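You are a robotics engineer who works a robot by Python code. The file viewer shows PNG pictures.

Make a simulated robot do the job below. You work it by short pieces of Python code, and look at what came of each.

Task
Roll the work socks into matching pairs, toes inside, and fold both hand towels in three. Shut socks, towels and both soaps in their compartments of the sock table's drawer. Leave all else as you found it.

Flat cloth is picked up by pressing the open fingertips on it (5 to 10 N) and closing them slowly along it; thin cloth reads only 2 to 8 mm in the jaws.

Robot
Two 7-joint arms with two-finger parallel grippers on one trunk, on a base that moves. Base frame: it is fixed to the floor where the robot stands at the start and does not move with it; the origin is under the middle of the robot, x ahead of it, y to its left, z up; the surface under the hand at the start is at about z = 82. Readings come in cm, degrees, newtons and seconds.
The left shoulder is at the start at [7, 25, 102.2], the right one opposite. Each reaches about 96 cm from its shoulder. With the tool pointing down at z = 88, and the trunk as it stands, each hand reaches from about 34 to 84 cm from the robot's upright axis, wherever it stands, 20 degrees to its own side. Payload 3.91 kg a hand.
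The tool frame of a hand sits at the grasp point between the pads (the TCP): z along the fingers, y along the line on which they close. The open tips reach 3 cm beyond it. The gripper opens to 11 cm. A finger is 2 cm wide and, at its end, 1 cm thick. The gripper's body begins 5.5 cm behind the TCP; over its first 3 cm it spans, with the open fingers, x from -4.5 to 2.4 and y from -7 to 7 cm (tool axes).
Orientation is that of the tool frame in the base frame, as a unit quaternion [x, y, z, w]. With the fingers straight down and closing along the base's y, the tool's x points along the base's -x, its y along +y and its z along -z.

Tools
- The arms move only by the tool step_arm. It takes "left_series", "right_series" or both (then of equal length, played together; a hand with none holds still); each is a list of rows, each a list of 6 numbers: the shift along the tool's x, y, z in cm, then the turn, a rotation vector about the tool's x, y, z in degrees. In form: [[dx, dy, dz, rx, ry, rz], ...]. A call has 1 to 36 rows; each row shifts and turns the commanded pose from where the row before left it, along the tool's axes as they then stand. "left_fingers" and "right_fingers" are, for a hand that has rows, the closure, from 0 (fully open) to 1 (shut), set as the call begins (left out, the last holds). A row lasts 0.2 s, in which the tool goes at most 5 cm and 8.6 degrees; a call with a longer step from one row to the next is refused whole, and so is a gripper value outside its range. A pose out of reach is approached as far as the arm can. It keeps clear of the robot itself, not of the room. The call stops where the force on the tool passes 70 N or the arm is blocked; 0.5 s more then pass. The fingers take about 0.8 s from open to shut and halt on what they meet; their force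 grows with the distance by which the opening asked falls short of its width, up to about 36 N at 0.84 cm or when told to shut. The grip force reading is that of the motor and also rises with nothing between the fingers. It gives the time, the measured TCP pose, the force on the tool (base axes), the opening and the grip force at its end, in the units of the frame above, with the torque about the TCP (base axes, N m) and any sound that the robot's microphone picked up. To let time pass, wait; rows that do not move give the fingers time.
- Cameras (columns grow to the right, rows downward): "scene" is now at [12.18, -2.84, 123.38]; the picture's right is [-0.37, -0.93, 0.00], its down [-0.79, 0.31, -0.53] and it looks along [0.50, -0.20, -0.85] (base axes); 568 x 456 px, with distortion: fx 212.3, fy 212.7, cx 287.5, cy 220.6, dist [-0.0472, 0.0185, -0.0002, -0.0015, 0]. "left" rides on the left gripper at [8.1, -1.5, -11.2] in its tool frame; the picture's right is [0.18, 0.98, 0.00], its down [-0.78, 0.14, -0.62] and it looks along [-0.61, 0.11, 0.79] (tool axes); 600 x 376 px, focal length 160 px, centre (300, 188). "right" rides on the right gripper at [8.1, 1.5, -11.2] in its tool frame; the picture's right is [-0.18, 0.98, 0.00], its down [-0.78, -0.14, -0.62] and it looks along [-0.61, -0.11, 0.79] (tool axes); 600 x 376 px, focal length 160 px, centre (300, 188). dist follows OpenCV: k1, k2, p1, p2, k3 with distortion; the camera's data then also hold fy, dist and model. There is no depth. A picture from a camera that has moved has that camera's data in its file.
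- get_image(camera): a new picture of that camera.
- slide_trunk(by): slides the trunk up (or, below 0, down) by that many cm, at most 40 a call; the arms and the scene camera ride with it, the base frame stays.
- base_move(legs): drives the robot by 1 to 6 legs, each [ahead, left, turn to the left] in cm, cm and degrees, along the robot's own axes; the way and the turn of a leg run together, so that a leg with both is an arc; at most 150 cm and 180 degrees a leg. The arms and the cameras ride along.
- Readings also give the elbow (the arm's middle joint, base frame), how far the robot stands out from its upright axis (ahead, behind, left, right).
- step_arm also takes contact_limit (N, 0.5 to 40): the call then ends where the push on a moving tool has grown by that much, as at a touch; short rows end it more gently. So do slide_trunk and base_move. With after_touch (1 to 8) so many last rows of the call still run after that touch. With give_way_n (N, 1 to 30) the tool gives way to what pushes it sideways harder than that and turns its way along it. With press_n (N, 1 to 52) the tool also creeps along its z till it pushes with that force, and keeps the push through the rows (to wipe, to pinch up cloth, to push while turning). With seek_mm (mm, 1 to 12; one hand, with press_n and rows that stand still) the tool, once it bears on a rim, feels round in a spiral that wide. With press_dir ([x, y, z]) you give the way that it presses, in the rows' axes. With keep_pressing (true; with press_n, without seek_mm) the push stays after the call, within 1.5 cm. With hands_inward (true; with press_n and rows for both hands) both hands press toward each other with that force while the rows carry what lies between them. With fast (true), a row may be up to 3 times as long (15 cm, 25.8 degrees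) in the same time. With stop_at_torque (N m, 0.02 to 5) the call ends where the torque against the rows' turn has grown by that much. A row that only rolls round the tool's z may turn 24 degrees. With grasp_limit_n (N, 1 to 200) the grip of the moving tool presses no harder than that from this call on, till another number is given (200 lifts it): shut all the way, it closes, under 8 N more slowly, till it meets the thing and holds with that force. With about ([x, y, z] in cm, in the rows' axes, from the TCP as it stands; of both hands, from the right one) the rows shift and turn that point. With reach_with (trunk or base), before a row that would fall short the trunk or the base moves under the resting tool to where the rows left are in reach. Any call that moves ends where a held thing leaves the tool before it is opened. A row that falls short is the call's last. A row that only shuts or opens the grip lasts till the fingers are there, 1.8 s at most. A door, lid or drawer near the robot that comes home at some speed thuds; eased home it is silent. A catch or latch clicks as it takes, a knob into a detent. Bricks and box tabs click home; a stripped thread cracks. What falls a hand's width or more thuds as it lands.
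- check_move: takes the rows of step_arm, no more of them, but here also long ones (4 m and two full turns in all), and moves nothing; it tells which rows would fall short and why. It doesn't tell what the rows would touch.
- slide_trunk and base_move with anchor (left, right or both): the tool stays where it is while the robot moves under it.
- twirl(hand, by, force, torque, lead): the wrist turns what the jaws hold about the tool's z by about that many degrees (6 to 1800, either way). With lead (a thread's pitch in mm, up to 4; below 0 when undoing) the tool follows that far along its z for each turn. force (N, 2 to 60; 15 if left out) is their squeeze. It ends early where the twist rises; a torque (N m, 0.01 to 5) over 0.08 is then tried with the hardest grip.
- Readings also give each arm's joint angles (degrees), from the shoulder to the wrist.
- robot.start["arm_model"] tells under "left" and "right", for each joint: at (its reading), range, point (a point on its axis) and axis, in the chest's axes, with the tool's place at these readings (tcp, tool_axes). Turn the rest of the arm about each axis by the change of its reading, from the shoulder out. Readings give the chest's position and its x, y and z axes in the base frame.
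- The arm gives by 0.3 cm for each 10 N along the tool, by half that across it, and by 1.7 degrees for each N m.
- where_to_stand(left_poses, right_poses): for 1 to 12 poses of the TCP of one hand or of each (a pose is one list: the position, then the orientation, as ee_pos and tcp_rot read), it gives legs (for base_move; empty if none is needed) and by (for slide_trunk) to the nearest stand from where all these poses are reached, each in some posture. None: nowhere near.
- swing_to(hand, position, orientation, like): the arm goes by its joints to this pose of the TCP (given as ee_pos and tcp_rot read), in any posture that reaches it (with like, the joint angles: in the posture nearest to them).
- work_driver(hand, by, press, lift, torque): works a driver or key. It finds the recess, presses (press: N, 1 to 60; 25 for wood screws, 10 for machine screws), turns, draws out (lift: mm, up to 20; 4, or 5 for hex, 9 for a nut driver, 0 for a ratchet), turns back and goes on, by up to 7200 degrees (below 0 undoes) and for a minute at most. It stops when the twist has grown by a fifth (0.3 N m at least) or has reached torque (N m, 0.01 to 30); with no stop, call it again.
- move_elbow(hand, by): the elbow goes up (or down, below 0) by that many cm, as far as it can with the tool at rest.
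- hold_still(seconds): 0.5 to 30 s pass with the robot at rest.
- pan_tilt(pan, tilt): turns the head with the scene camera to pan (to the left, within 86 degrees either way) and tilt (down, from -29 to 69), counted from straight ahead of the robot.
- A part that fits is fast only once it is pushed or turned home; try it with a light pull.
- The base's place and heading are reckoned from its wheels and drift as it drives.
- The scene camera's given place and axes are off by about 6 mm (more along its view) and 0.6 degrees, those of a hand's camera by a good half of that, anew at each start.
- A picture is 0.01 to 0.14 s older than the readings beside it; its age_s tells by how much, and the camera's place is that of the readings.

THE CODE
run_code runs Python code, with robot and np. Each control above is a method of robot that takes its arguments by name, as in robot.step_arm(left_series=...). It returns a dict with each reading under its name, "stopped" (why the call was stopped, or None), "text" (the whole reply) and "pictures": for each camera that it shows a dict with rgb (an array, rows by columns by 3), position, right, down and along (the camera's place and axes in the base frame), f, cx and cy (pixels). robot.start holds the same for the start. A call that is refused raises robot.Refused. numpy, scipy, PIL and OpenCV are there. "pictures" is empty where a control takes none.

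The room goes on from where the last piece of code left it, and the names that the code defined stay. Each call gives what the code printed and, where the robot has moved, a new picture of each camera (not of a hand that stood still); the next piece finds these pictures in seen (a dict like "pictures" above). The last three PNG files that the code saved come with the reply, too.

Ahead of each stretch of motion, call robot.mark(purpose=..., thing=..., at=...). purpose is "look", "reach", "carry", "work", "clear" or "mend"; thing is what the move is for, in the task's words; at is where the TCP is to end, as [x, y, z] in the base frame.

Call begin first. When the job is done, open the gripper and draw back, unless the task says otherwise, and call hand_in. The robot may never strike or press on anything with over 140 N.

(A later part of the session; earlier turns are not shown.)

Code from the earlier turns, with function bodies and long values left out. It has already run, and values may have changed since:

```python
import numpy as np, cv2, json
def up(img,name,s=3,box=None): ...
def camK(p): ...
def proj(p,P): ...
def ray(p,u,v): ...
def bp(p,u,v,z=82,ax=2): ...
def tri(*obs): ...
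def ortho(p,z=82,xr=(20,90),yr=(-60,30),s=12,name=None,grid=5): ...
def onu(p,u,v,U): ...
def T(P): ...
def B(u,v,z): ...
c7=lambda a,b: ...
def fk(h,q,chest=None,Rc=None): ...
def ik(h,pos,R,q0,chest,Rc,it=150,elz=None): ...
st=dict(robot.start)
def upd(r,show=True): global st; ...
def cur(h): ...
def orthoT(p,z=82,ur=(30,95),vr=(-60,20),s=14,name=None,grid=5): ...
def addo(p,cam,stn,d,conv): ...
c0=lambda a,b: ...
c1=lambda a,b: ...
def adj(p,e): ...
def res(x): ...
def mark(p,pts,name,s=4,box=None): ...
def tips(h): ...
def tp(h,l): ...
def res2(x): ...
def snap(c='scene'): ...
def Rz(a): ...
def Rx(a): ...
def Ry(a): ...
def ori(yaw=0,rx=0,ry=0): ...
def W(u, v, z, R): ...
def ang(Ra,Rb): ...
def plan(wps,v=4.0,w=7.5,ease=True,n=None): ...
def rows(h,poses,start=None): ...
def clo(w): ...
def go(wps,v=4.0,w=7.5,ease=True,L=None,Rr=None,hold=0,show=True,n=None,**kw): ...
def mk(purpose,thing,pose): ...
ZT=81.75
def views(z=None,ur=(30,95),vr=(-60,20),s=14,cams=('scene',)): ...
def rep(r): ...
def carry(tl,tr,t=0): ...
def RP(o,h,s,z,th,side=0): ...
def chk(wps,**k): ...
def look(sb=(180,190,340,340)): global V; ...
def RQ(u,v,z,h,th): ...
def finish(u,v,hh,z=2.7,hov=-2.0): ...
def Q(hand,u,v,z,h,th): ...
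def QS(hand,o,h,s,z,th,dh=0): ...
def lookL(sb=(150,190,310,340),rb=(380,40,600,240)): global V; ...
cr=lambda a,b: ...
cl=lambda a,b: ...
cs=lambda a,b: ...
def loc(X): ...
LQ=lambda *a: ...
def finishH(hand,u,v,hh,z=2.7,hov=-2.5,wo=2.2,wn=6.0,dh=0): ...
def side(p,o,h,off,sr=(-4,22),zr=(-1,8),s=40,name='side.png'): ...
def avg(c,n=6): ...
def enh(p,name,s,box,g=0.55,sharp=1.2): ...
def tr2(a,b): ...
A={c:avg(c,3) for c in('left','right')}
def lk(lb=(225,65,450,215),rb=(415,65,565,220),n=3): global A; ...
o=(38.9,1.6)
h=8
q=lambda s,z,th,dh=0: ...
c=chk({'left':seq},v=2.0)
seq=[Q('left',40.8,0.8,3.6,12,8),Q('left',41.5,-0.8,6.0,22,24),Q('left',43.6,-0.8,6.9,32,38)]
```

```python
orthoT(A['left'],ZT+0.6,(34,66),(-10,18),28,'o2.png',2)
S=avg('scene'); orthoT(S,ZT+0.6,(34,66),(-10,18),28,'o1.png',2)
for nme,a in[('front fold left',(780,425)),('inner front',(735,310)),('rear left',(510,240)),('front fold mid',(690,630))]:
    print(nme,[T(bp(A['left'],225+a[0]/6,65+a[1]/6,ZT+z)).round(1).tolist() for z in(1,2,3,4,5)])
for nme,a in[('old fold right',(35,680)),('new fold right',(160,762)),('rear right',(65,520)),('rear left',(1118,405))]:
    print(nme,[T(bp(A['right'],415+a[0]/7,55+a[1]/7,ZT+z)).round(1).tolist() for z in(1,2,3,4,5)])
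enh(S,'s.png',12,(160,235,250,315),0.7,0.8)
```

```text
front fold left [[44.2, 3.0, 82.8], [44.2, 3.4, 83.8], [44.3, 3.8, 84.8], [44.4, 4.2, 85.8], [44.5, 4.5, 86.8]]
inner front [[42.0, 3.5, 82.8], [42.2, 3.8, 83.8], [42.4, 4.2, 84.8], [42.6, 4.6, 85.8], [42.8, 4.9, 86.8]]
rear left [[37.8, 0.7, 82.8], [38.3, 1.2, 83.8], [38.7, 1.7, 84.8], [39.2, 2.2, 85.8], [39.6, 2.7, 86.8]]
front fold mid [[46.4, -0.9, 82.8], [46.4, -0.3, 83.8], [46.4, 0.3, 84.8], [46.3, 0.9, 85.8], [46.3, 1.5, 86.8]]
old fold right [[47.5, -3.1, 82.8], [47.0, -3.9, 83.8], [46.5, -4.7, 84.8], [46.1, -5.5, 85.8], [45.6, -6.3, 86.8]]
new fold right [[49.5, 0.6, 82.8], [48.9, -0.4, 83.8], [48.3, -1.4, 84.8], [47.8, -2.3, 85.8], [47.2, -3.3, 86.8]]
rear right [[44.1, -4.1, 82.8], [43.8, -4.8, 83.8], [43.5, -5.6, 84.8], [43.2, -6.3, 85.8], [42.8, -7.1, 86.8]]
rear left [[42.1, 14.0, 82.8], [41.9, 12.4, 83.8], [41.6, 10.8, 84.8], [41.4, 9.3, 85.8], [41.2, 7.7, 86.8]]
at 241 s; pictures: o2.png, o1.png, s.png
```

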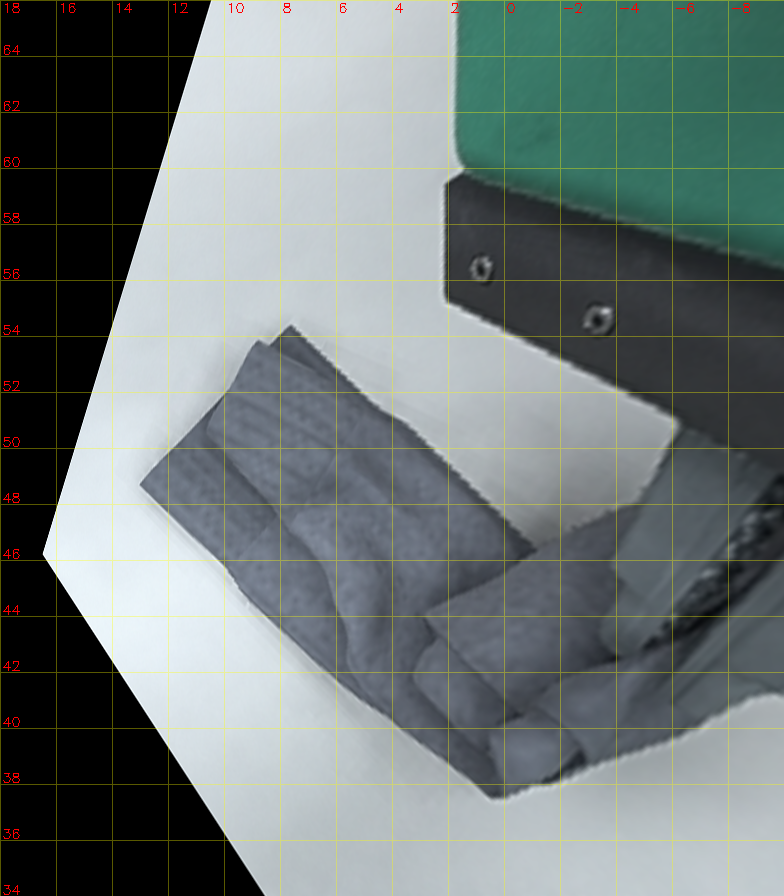

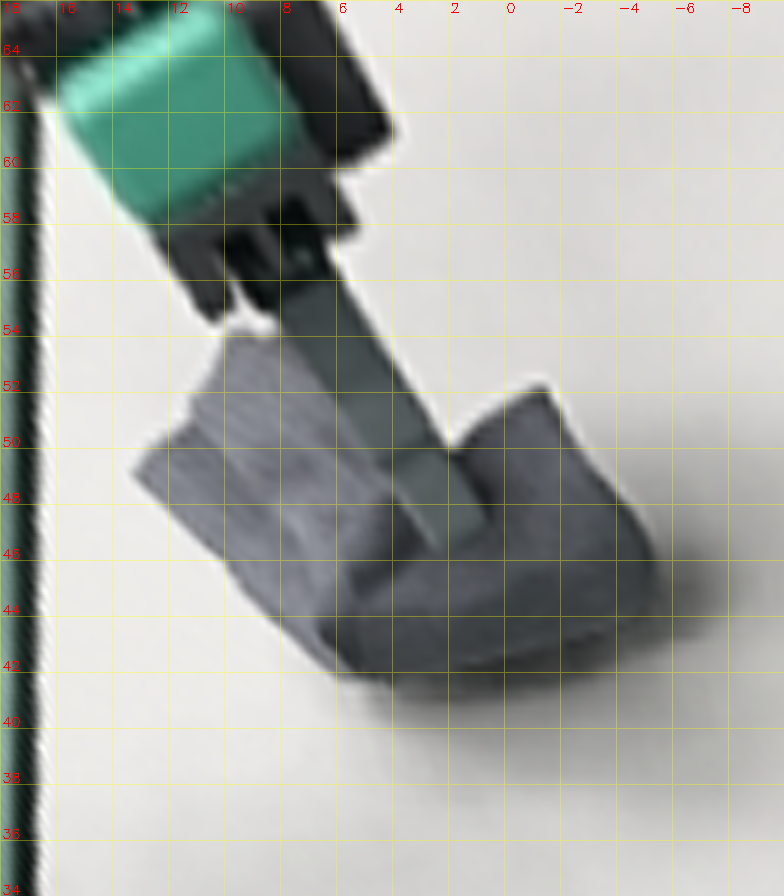

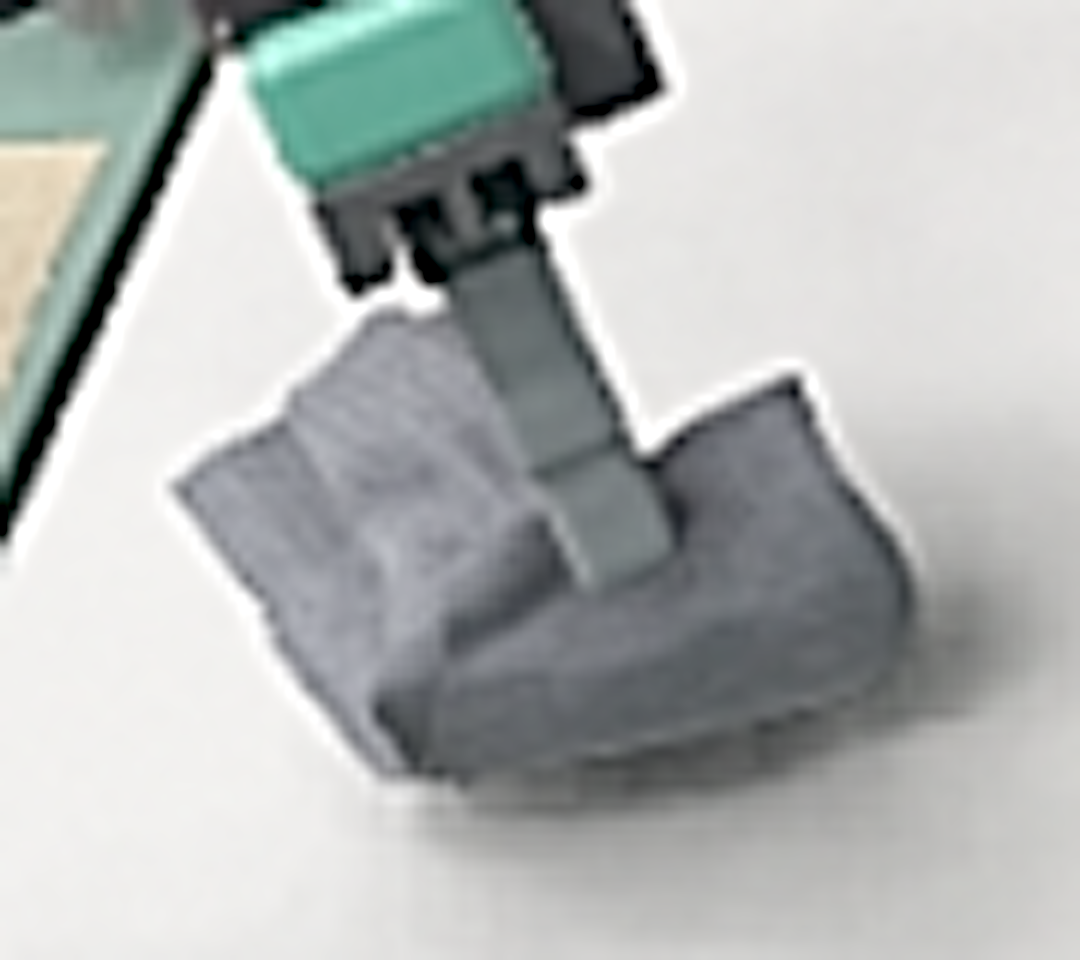

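```python
seq=[Q('left',44.0,0.4,5.4,42,50),Q('left',45.9,3.2,4.9,46,53),Q('left',47.8,5.6,3.4,48,53)]
c=chk({'left':seq},v=1.4,w=6)
if 'every row' in c['text']:
    mk('work','grey socks',seq[-1])
    r=go({'left':seq},v=1.4,w=6)
    lk((205,45,480,235),(415,85,585,240)); S=avg('scene',3); enh(S,'s.png',12,(160,235,250,315),0.7,0.8)
```

```text
9 rows: every row is in reach
t 242.9 stopped None
  left tip [47.8   5.61 85.4 ] z [-0.54 -0.59 -0.6 ] y [ 0.4   0.45 -0.8 ] F [-0.6, -0.6, 1.2] w 0.51 g 14.3 q [92, 60, -116, 101, 142, -76, -19] el [ 33.  40. 114.]
  right tip [ 44.97 -20.95  91.4 ] z [ 0.01 -0.   -1.  ] y [-0.17  0.99 -0.  ] F [0.1, 0.2, 0.1] w 3.36 g 0.0 q [100, 22, -100, 123, -86, 80, -91] el [ 48. -57. 120.]
at 243 s; pictures: scene, left, l.png, r.png, s.png
```

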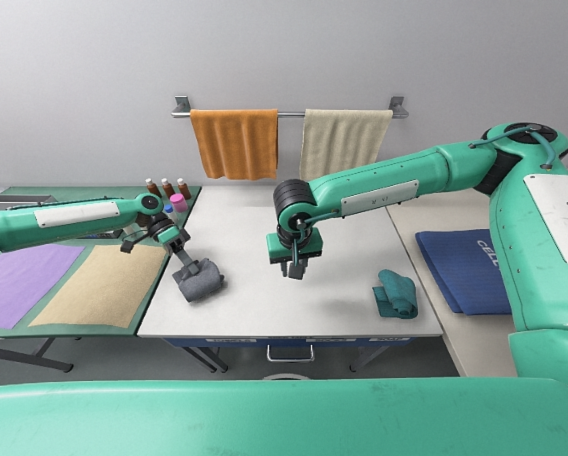

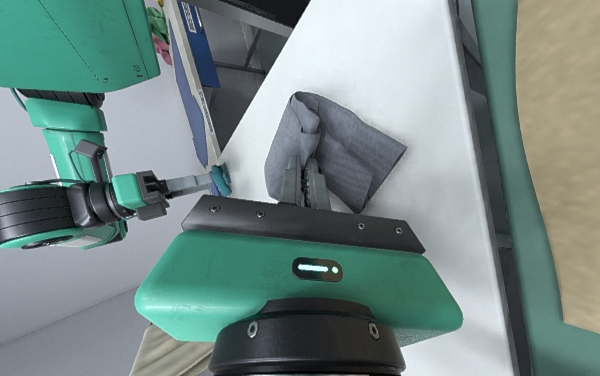

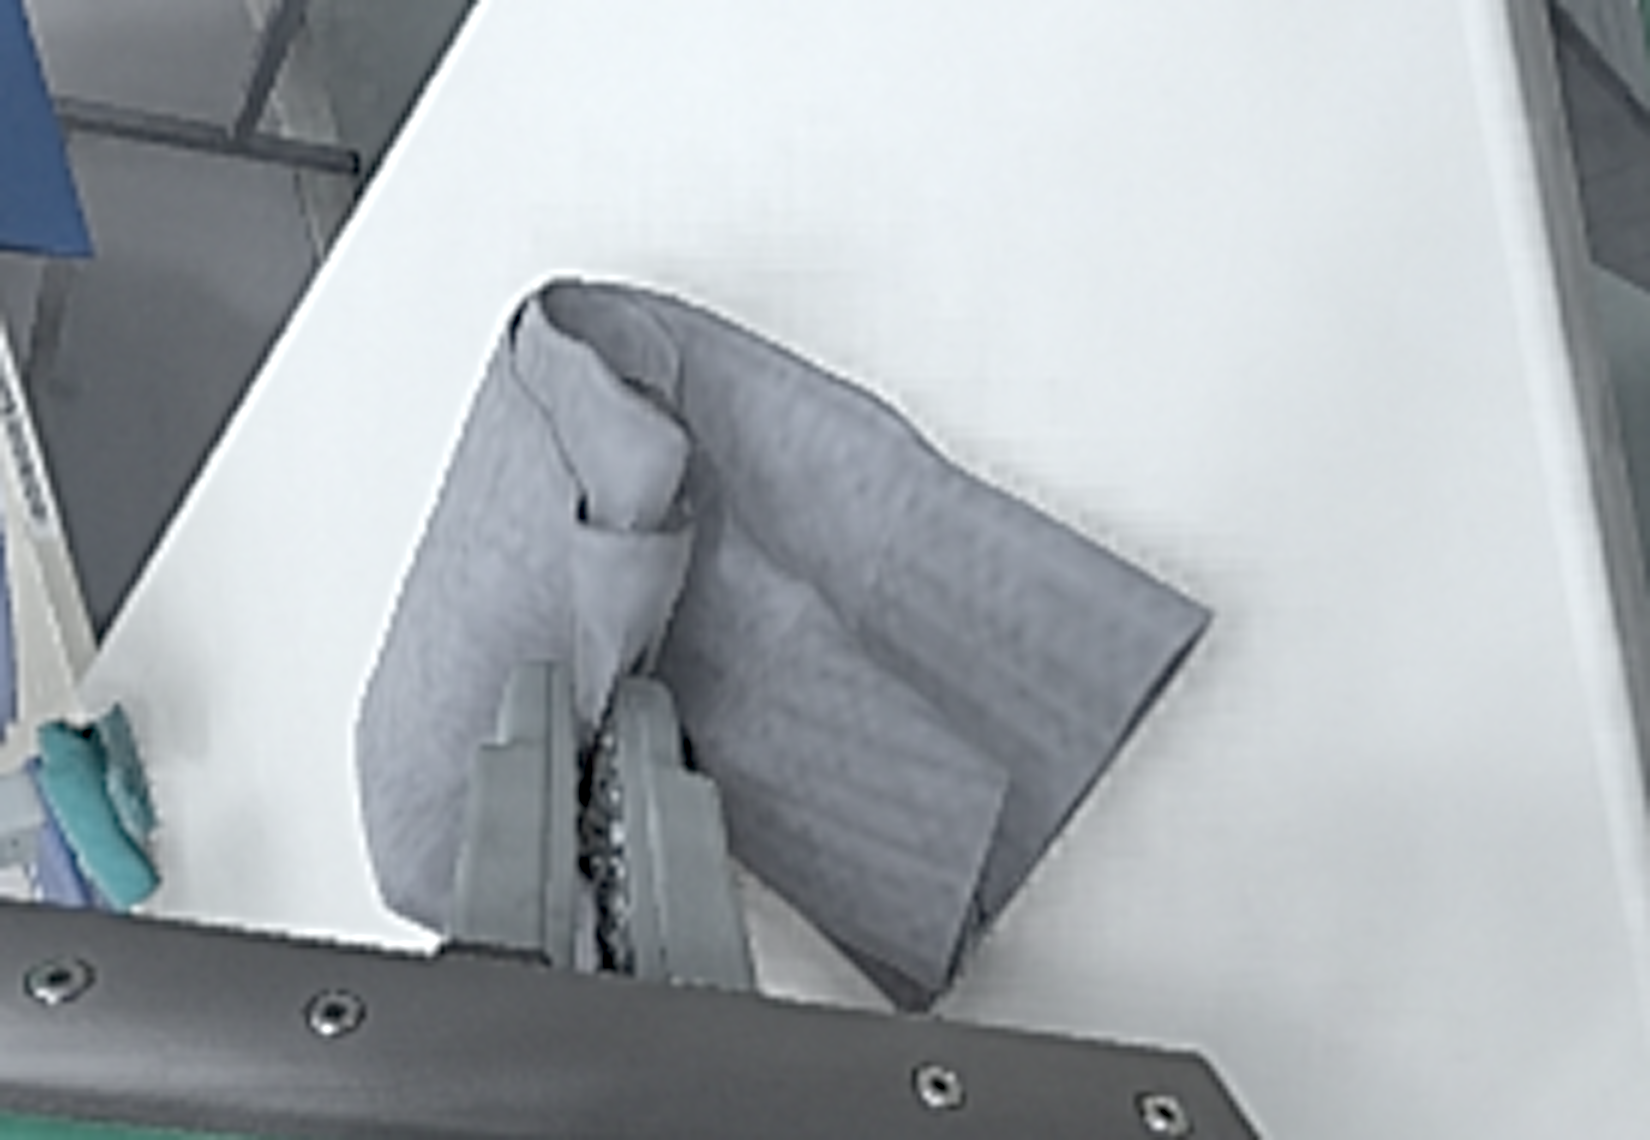

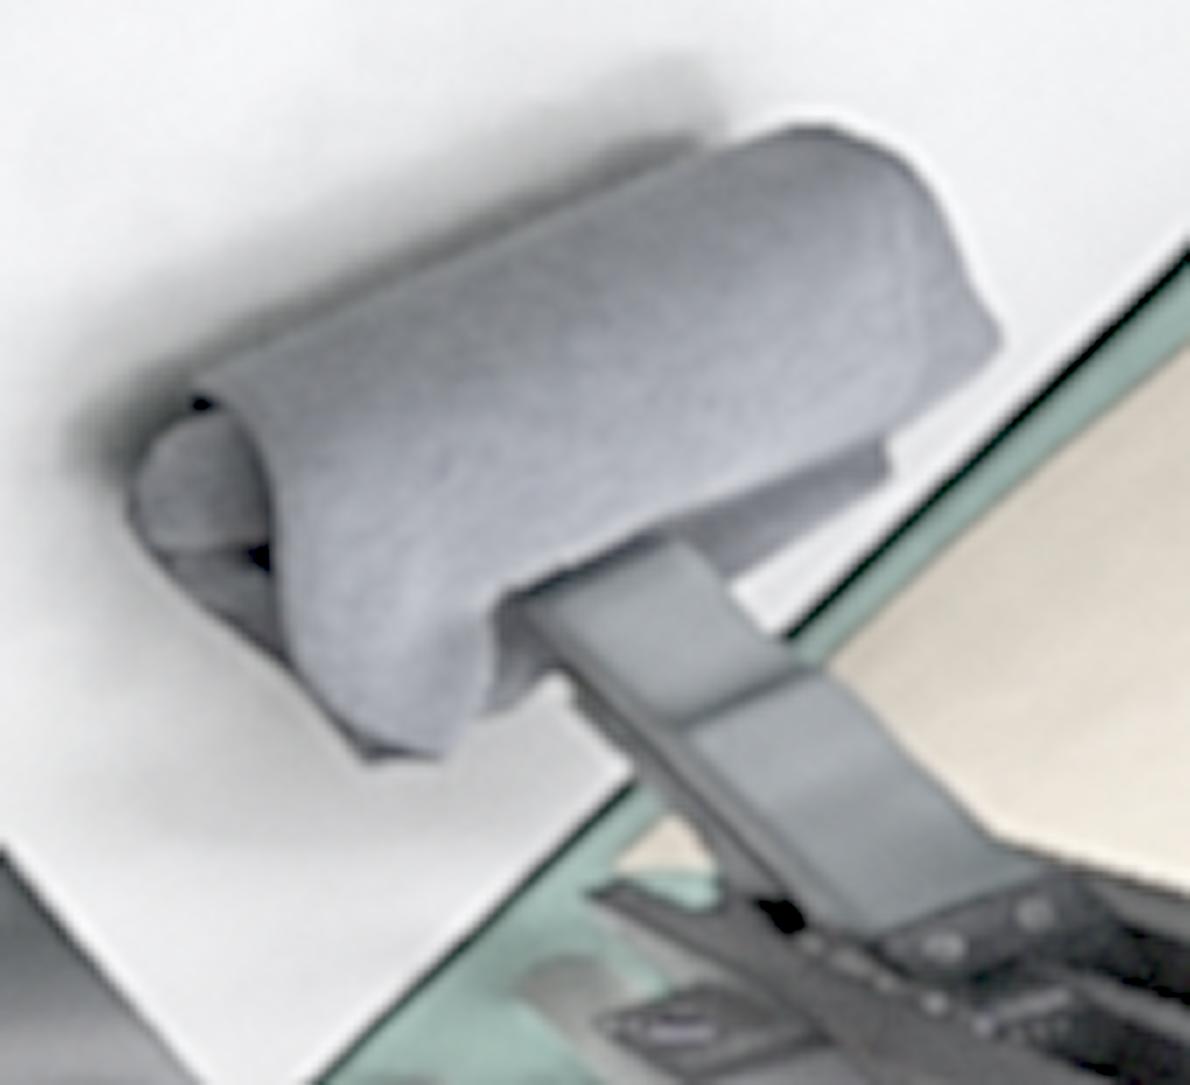

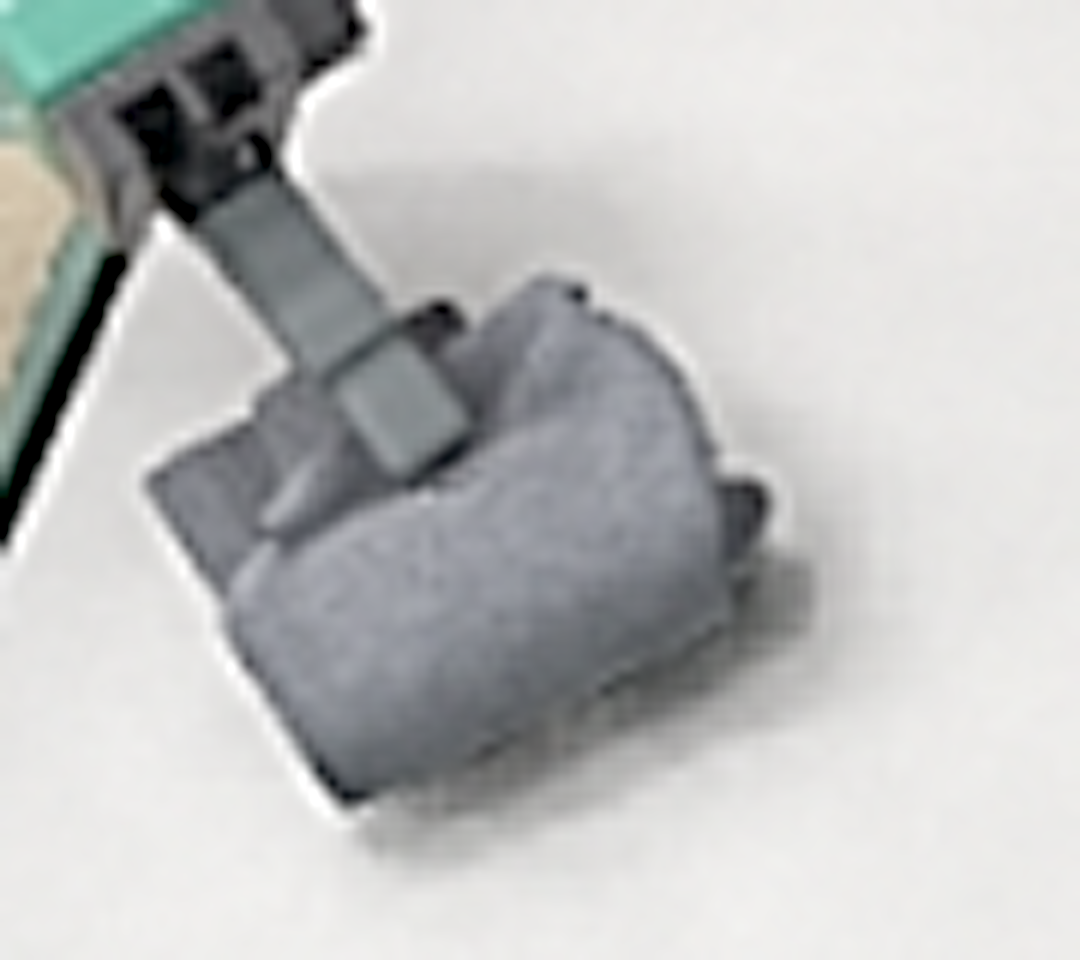

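```python
o=(47.8,5.6); h=48
q=lambda s,z,th,dh=0:QS('left',o,h,s,z,th,dh)
mk('work','grey socks',q(1.2,2.8,50))
go({'left':[q(1.2,2.8,50)]},v=0.8,show=False)
mk('clear','grey socks',q(3.2,7.5,22))
go({'left':[q(1.3,3.1,49)]},n=2,hold=2,L=2.2,show=False)
r=go({'left':[q(2.6,3.7,45),q(3.4,5.2,36),q(3.0,7.8,20),q(0.5,9.0,4)]},v=1.8)
lk((205,45,450,215),(415,85,585,240)); S=avg('scene',3); enh(S,'s.png',12,(160,235,250,315),0.7,0.8)
```

```text
t 246.5 stopped None
  left tip [48.13  6.02 90.98] z [-0.05 -0.05 -1.  ] y [ 0.67  0.74 -0.07] F [-0.3, -0.2, 0.3] w 2.22 g 0.0 q [115, 58, -120, 128, 99, -74, 23] el [ 32.  39. 122.]
  right tip [ 44.97 -20.93  91.4 ] z [ 0.01 -0.   -1.  ] y [-0.17  0.99 -0.  ] F [0.1, 0.2, 0.1] w 3.36 g 0.0 q [100, 22, -100, 123, -86, 80, -91] el [ 48. -57. 120.]
at 246 s; pictures: scene, left, l.png, r.png, s.png
```

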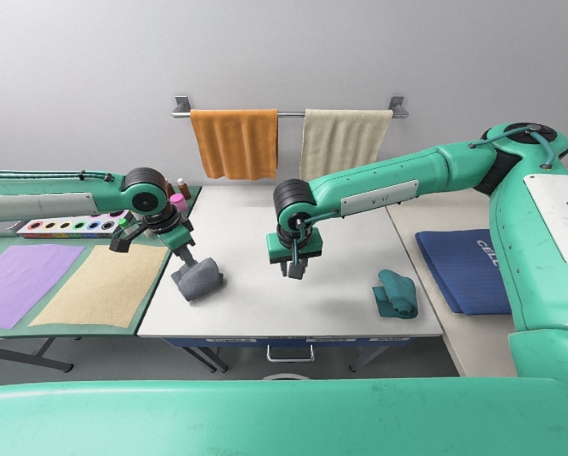

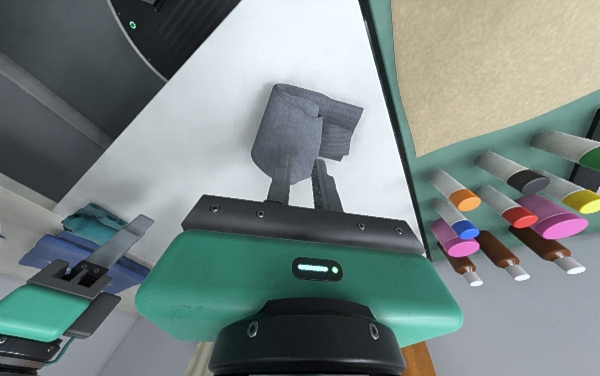

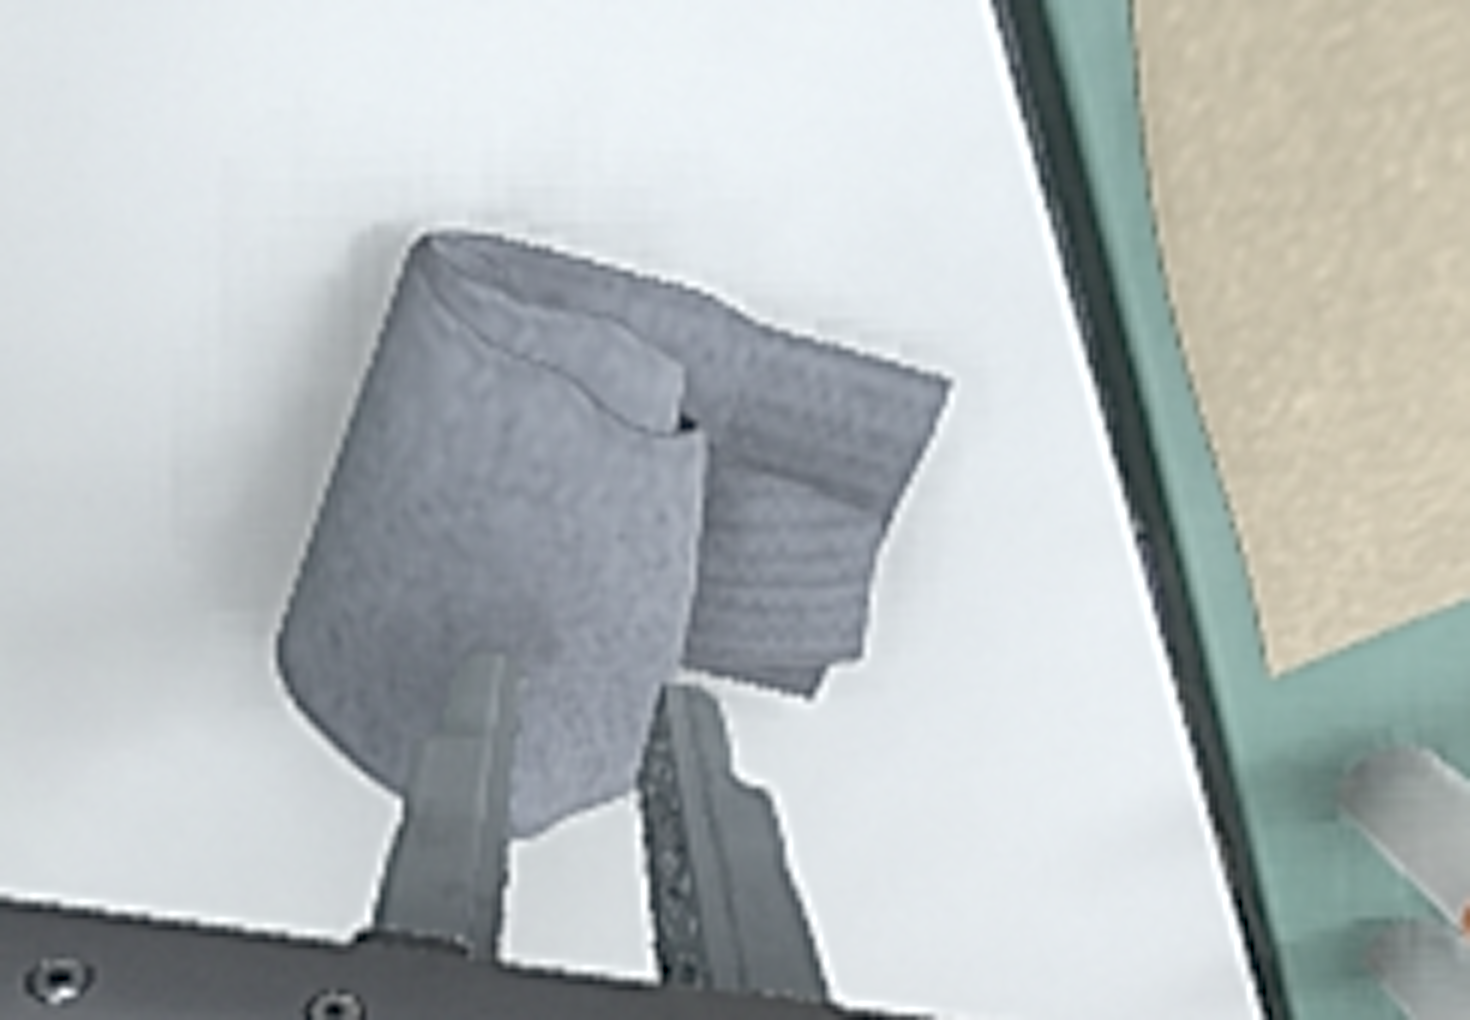

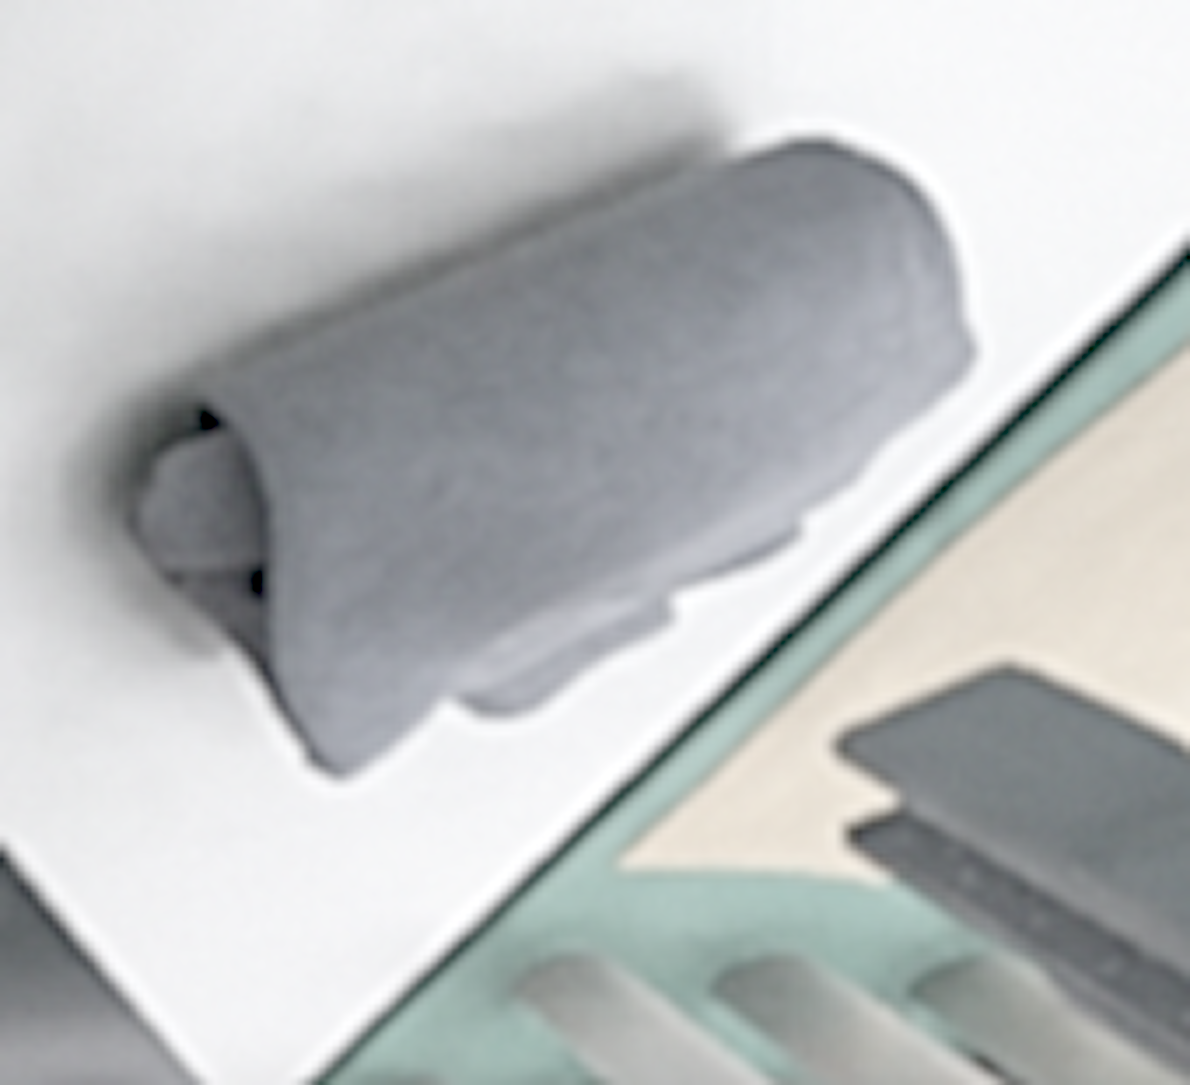

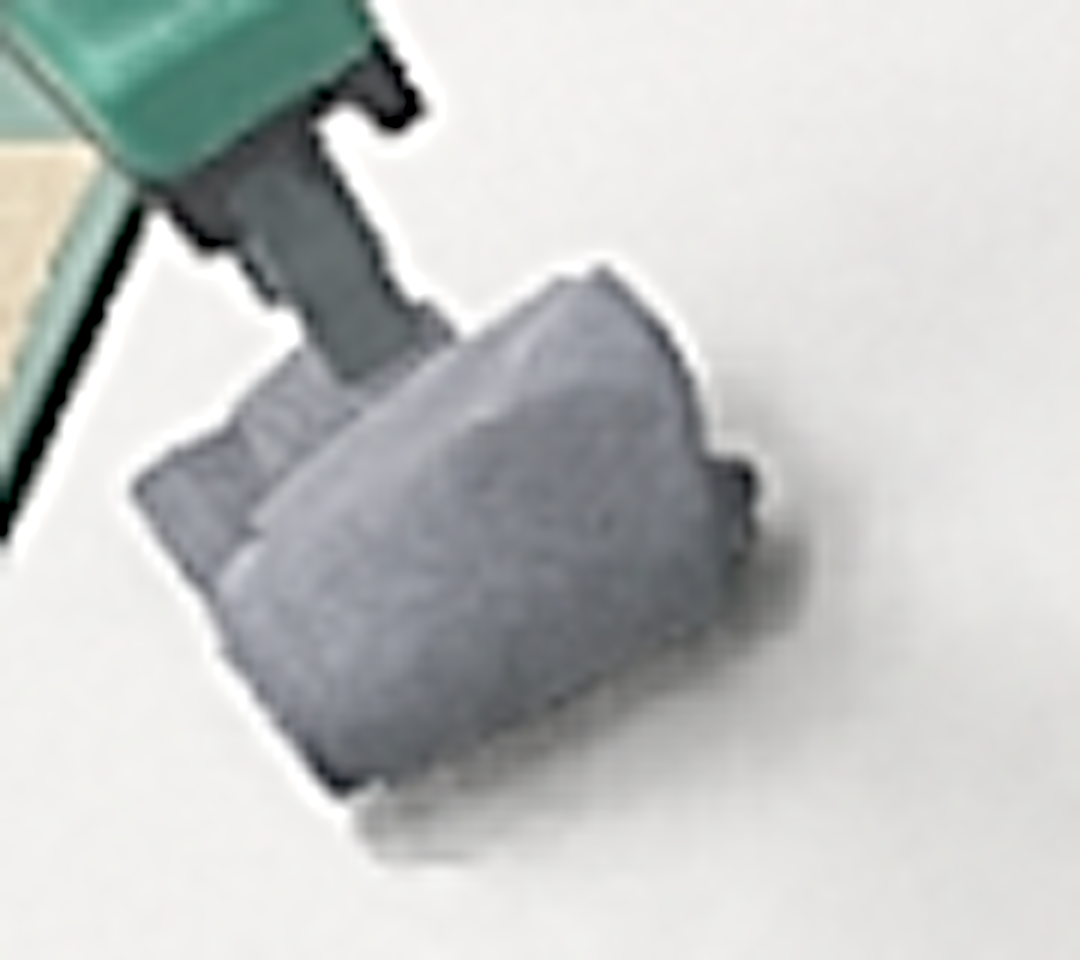

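```python
print(r['text'])
A={c:avg(c,6) for c in('left','right','scene')}
enh(A['right'],'r.png',2.5,(0,0,600,376),0.6,0.6); enh(A['scene'],'s.png',5,(150,310,430,400),0.6,0.6)
m=robot.start['arm_model']['right']; print({k:(v if k!='joints' else [(j['range']) for j in v]) for k,v in m.items()} if isinstance(m,dict) else m)
```

```text
t: 246.5
left_ee_pos: [47.53, 10.44, 93.97]
left_tcp_rot: [0.316, 0.948, -0.033, -0.011]
left_ft_force: [-0.3, -0.2, 0.3]
left_torque: [0.01, -0.05, -0.01]
left_width: 2.22
left_gripper_force: 0.0
left_joint angles: [114.6, 57.6, -119.9, 127.5, 98.7, -73.7, 22.9]
left_elbow: [28.72, 41.61, 122.41]
right_ee_pos: [46.63, -16.84, 94.4]
right_tcp_rot: [-0.13, 0.991, -0.002, 0.003]
right_ft_force: [0.1, 0.2, 0.1]
right_torque: [-0.03, 0.01, 0.0]
right_width: 3.36
right_gripper_force: 0.0
right_joint angles: [100.0, 22.3, -100.1, 122.7, -86.0, 80.1, -90.7]
right_elbow: [53.2, -52.68, 120.0]
left joints allow a turn about the tool's z of: [190.0, -150.0]
trunk travel left (down, up): [-57.3, 36.7]
robot x, y, heading: [5.9, -18.57, 5.5]
stands out: [51.0, 29.0, 66.0, 45.0]
chest position: [6.07, -18.34, 113.71]
chest axes: [[0.9961, 0.0885, -0.0035], [-0.0885, 0.9961, -0.001], [0.0034, 0.0013, 1.0]]
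head pan, tilt: [0.0, 44.9]
{'at': [98.5, 77.59, -86.36, 124.98, -82.04, 98.2, -131.71], 'range': [[-66.0, 170.0], [-23.0, 147.0], [-147.0, 147.0], [2.0, 144.0], [-164.0, 164.0], [-115.0, 115.0], [-172.0, 172.0]], 'point': [[6.65, -17.3, 0.08], [6.65, -24.86, 0.09], [9.2, -36.58, 0.5], [17.05, -63.49, 1.87], [26.31, -56.13, 3.97], [42.91, -37.62, 7.8], [42.99, -37.62, 2.3]], 'axis': [[0.0, -1.0, 0.0014], [0.1513, -0.0014, -0.9885], [0.2125, -0.9766, 0.0339], [-0.2122, -0.0123, 0.9772], [0.6598, 0.7358, 0.1525], [-0.7433, 0.6688, -0.0113], [0.015, -0.0002, -0.9999]], 'slides': [False, False, False, False, False, False, False], 'tcp': [43.19, -37.62, -11.19], 'tool_axes': [[-0.9999, 0.0047, -0.015], [0.0047, 1.0, -0.0001], [0.015, -0.0002, -0.9999]]}
at 246 s; pictures: r.png, s.png
```

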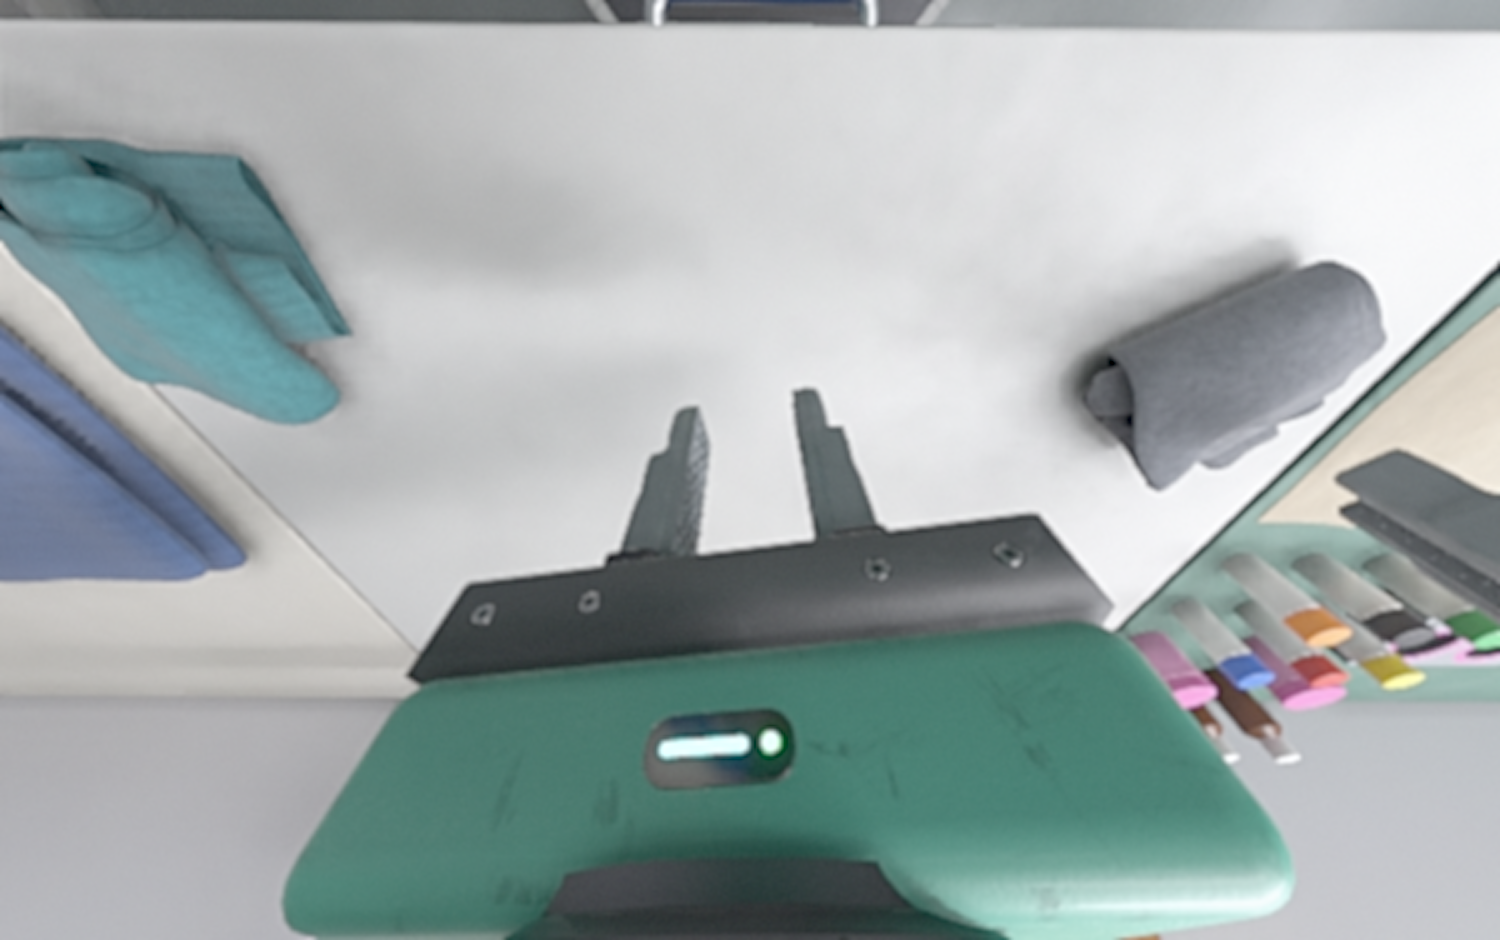

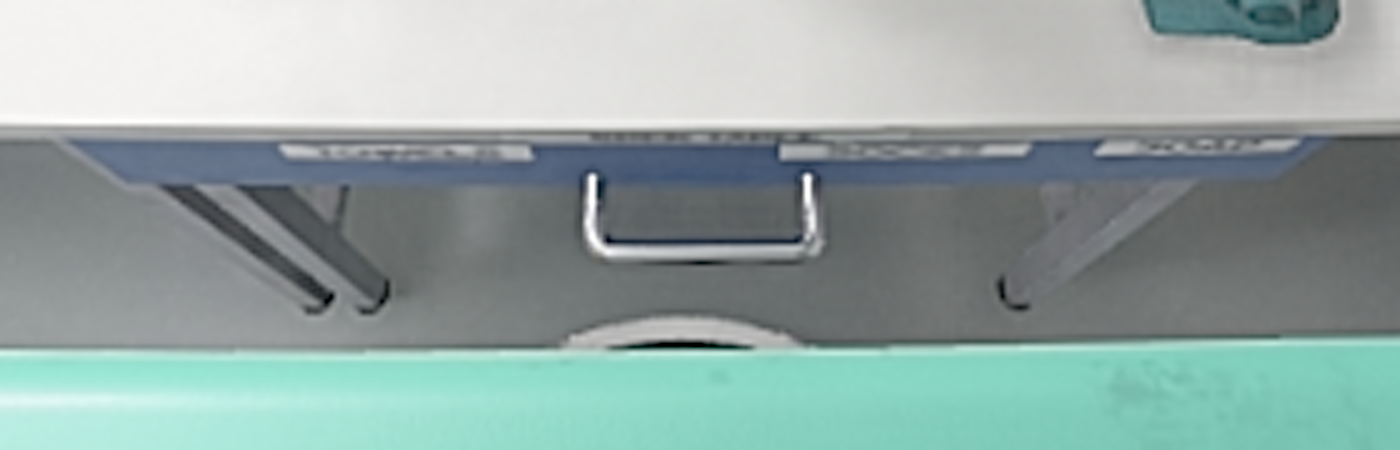

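```python
enh(A['right'],'r.png',10,(230,0,385,25),0.7,0.5)
for z in(69,70,71,72,73,74):
    s1=[T(bp(A['scene'],150+x/5-.5,310+y/5-.5,z)).round(1).tolist() for x,y in[(593,176),(808,176),(592,225),(812,225),(705,250)]]
    r1=[T(bp(A['right'],x/2.5-.5,y/2.5-.5,z)).round(1).tolist() for x,y in[(656,12),(870,14)]]
    print(z,s1,r1)
print(T(A['scene']['position']))
for hd,th in[(0,-45),(180,45)]:
    R1=ori(hd-90,th); tcp=B(29.6,-20.5,71.8)
    mid=(B(27,-21,88),ori(10+((hd-90)-10)*0.6,th*0.5))
    try: c=chk({'right':[mid,(tcp-7*R1[:,2],R1),(tcp,R1)]},v=4)
    except Exception as e: print(e)
```

```text
69 [[34.0, -14.2, 69.0], [33.9, -26.7, 69.0], [31.5, -14.3, 69.0], [31.4, -26.7, 69.0], [30.3, -20.6, 69.0]] [[30.0, -26.7, 69.0], [30.1, -13.9, 69.0]]
70 [[33.8, -14.3, 70.0], [33.7, -26.5, 70.0], [31.3, -14.4, 70.0], [31.2, -26.6, 70.0], [30.1, -20.6, 70.0]] [[30.2, -26.6, 70.0], [30.3, -14.1, 70.0]]
71 [[33.5, -14.4, 71.0], [33.4, -26.4, 71.0], [31.1, -14.4, 71.0], [31.0, -26.5, 71.0], [29.9, -20.6, 71.0]] [[30.4, -26.4, 71.0], [30.5, -14.2, 71.0]]
72 [[33.3, -14.4, 72.0], [33.2, -26.3, 72.0], [30.9, -14.5, 72.0], [30.8, -26.3, 72.0], [29.7, -20.6, 72.0]] [[30.6, -26.2, 72.0], [30.7, -14.4, 72.0]]
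73 [[33.1, -14.5, 73.0], [32.9, -26.2, 73.0], [30.7, -14.6, 73.0], [30.6, -26.2, 73.0], [29.5, -20.5, 73.0]] [[30.8, -26.1, 73.0], [30.9, -14.6, 73.0]]
74 [[32.8, -14.6, 74.0], [32.7, -26.1, 74.0], [30.5, -14.7, 74.0], [30.4, -26.1, 74.0], [29.3, -20.5, 74.0]] [[31.0, -25.9, 74.0], [31.1, -14.8, 74.0]]
[ 17.45457038 -19.24352639 137.31673833]
19 rows: right hand would fall short: row 6, 7, 8, 9, 10, 11, 12, 13, 14, 15, 16 (row 6: joint 4 at its end (1 is at the shoulder); short by 1.0 cm and 3.0 degrees; another posture of the arm reaches the last pose; with reach_with the robot looks for a place from which the rows are in reach)
16 rows: right hand would fall short: row 6, 7, 8, 9, 10, 11, 12, 13, 14 (row 6: the arm would meet the robot's body; short by 2.3 cm and 7.0 degrees; another posture of the arm reaches the last pose; with reach_with the robot looks for a place from which the rows are in reach)
at 246 s; pictures: scene, r.png
```

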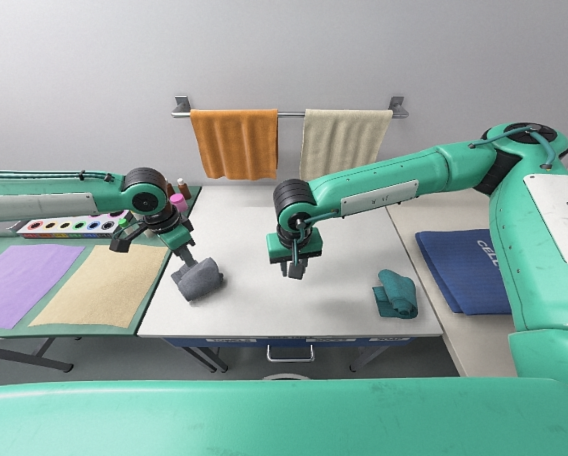

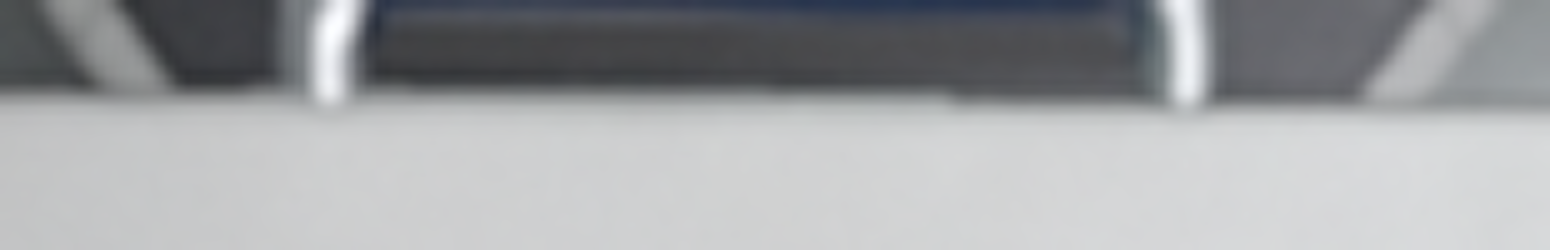

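```python
D=26
for hd,th in[(0,-45),(180,45),(0,-38)]:
    R1=ori(hd-90,th); tcp=B(29.7+D,-20.4,72)
    seq=[(tcp-9*R1[:,2],R1),(tcp,R1),(tcp-B(32,0,0),R1)]
    try: c=chk({'right':seq},v=3)
    except Exception as e: print(e)
    ch=np.array(st['chest position']); Rc=np.array(st['chest axes']).T
    qq=st['right_joint angles']
    for p,R in plan({'right':seq},v=3)['right']: qq,e,pts=ik('right',p,R,qq,ch,Rc)
    print(hd,th,np.round(qq),round(e,2),T(pts[3]).round(0))
```

```text
32 rows: right hand would fall short: row 32 (row 32: the arm would meet the robot's body; short by 0.8 cm and 0.0 degrees; another posture of the arm reaches the last pose; with reach_with the robot looks for a place from which the rows are in reach)
0 -45 [  69.  -22. -146.  130. -146.  114.   80.] 0.6 [ 45. -28.  99.]
29 rows: right hand would fall short: row 29 (row 29: the arm would meet the robot's body; short by 0.8 cm and 0.0 degrees; another posture of the arm reaches the last pose; with reach_with the robot looks for a place from which the rows are in reach)
180 45 [  69.  -22. -146.  130. -146.  114. -100.] 0.6 [ 45. -28.  99.]
31 rows: every row is in reach
0 -38 [  65.  -13. -140.  131. -151.  114.   69.] 0.01 [ 45. -34.  96.]
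at 246 s; pictures: scene
```

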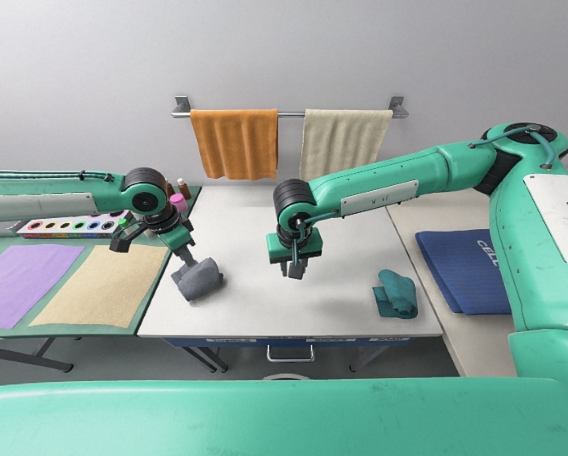

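```python
RH=ori(90,42); bar=B(29.7,-20.4,72.0); pre=(bar-(1.5+5)*RH[:,2],RH)
mk('reach','drawer handle',pre)
r=upd(robot.base_move(legs=[[-28,0,0]])); print(r['robot x, y, heading'], T(np.r_[r['robot x, y, heading'][:2],0]))
p0,R0=cur('right')
mid=(B(20.5,-20.6,86),ori(60,25))
c=chk({'right':[mid,pre]},v=3.5)
if 'every row' in c['text']:
    r=go({'right':[mid,pre]},v=3.5,Rr=3.0,grasp_limit_n=200)
A={c:avg(c,4) for c in('right','scene')}
enh(A['right'],'r.png',2.5,(0,0,600,376),0.7,0.6); enh(A['scene'],'s.png',4,(130,170,450,390),0.7,0.6)
```

```text
t 249.0 stopped None
  left tip [20.64  5.81 90.97] z [-0.05 -0.05 -1.  ] y [ 0.67  0.74 -0.07] F [-0.2, 0.0, 0.1] w 2.22 g 0.0 q [115, 58, -120, 127, 99, -74, 23] el [  5.  39. 122.]
  right tip [ 17.39 -21.18  91.38] z [ 0.01 -0.   -1.  ] y [-0.17  0.99 -0.  ] F [0.1, 0.1, 0.3] w 3.36 g 0.0 q [100, 22, -100, 123, -86, 80, -91] el [ 21. -57. 120.]
[-21.72, -21.35, 4.9] [-23.53190518 -19.33469262   0.        ]
14 rows: every row is in reach
t 252.4 stopped None
  left tip [20.61  5.81 90.99] z [-0.05 -0.05 -1.  ] y [ 0.67  0.74 -0.07] F [-0.6, 0.1, 0.1] w 2.22 g 0.2 q [115, 58, -120, 128, 99, -74, 23] el [  5.  39. 122.]
  right tip [ 27.36 -20.38  74.57] z [ 0.67 -0.   -0.75] y [-0.75  0.   -0.67] F [-0.3, 0.0, 0.2] w 2.96 g 0.0 q [95, 4, -134, 117, -146, 75, -134] el [ 23. -46. 116.]
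at 252 s; pictures: scene, right, left, r.png, s.png
```

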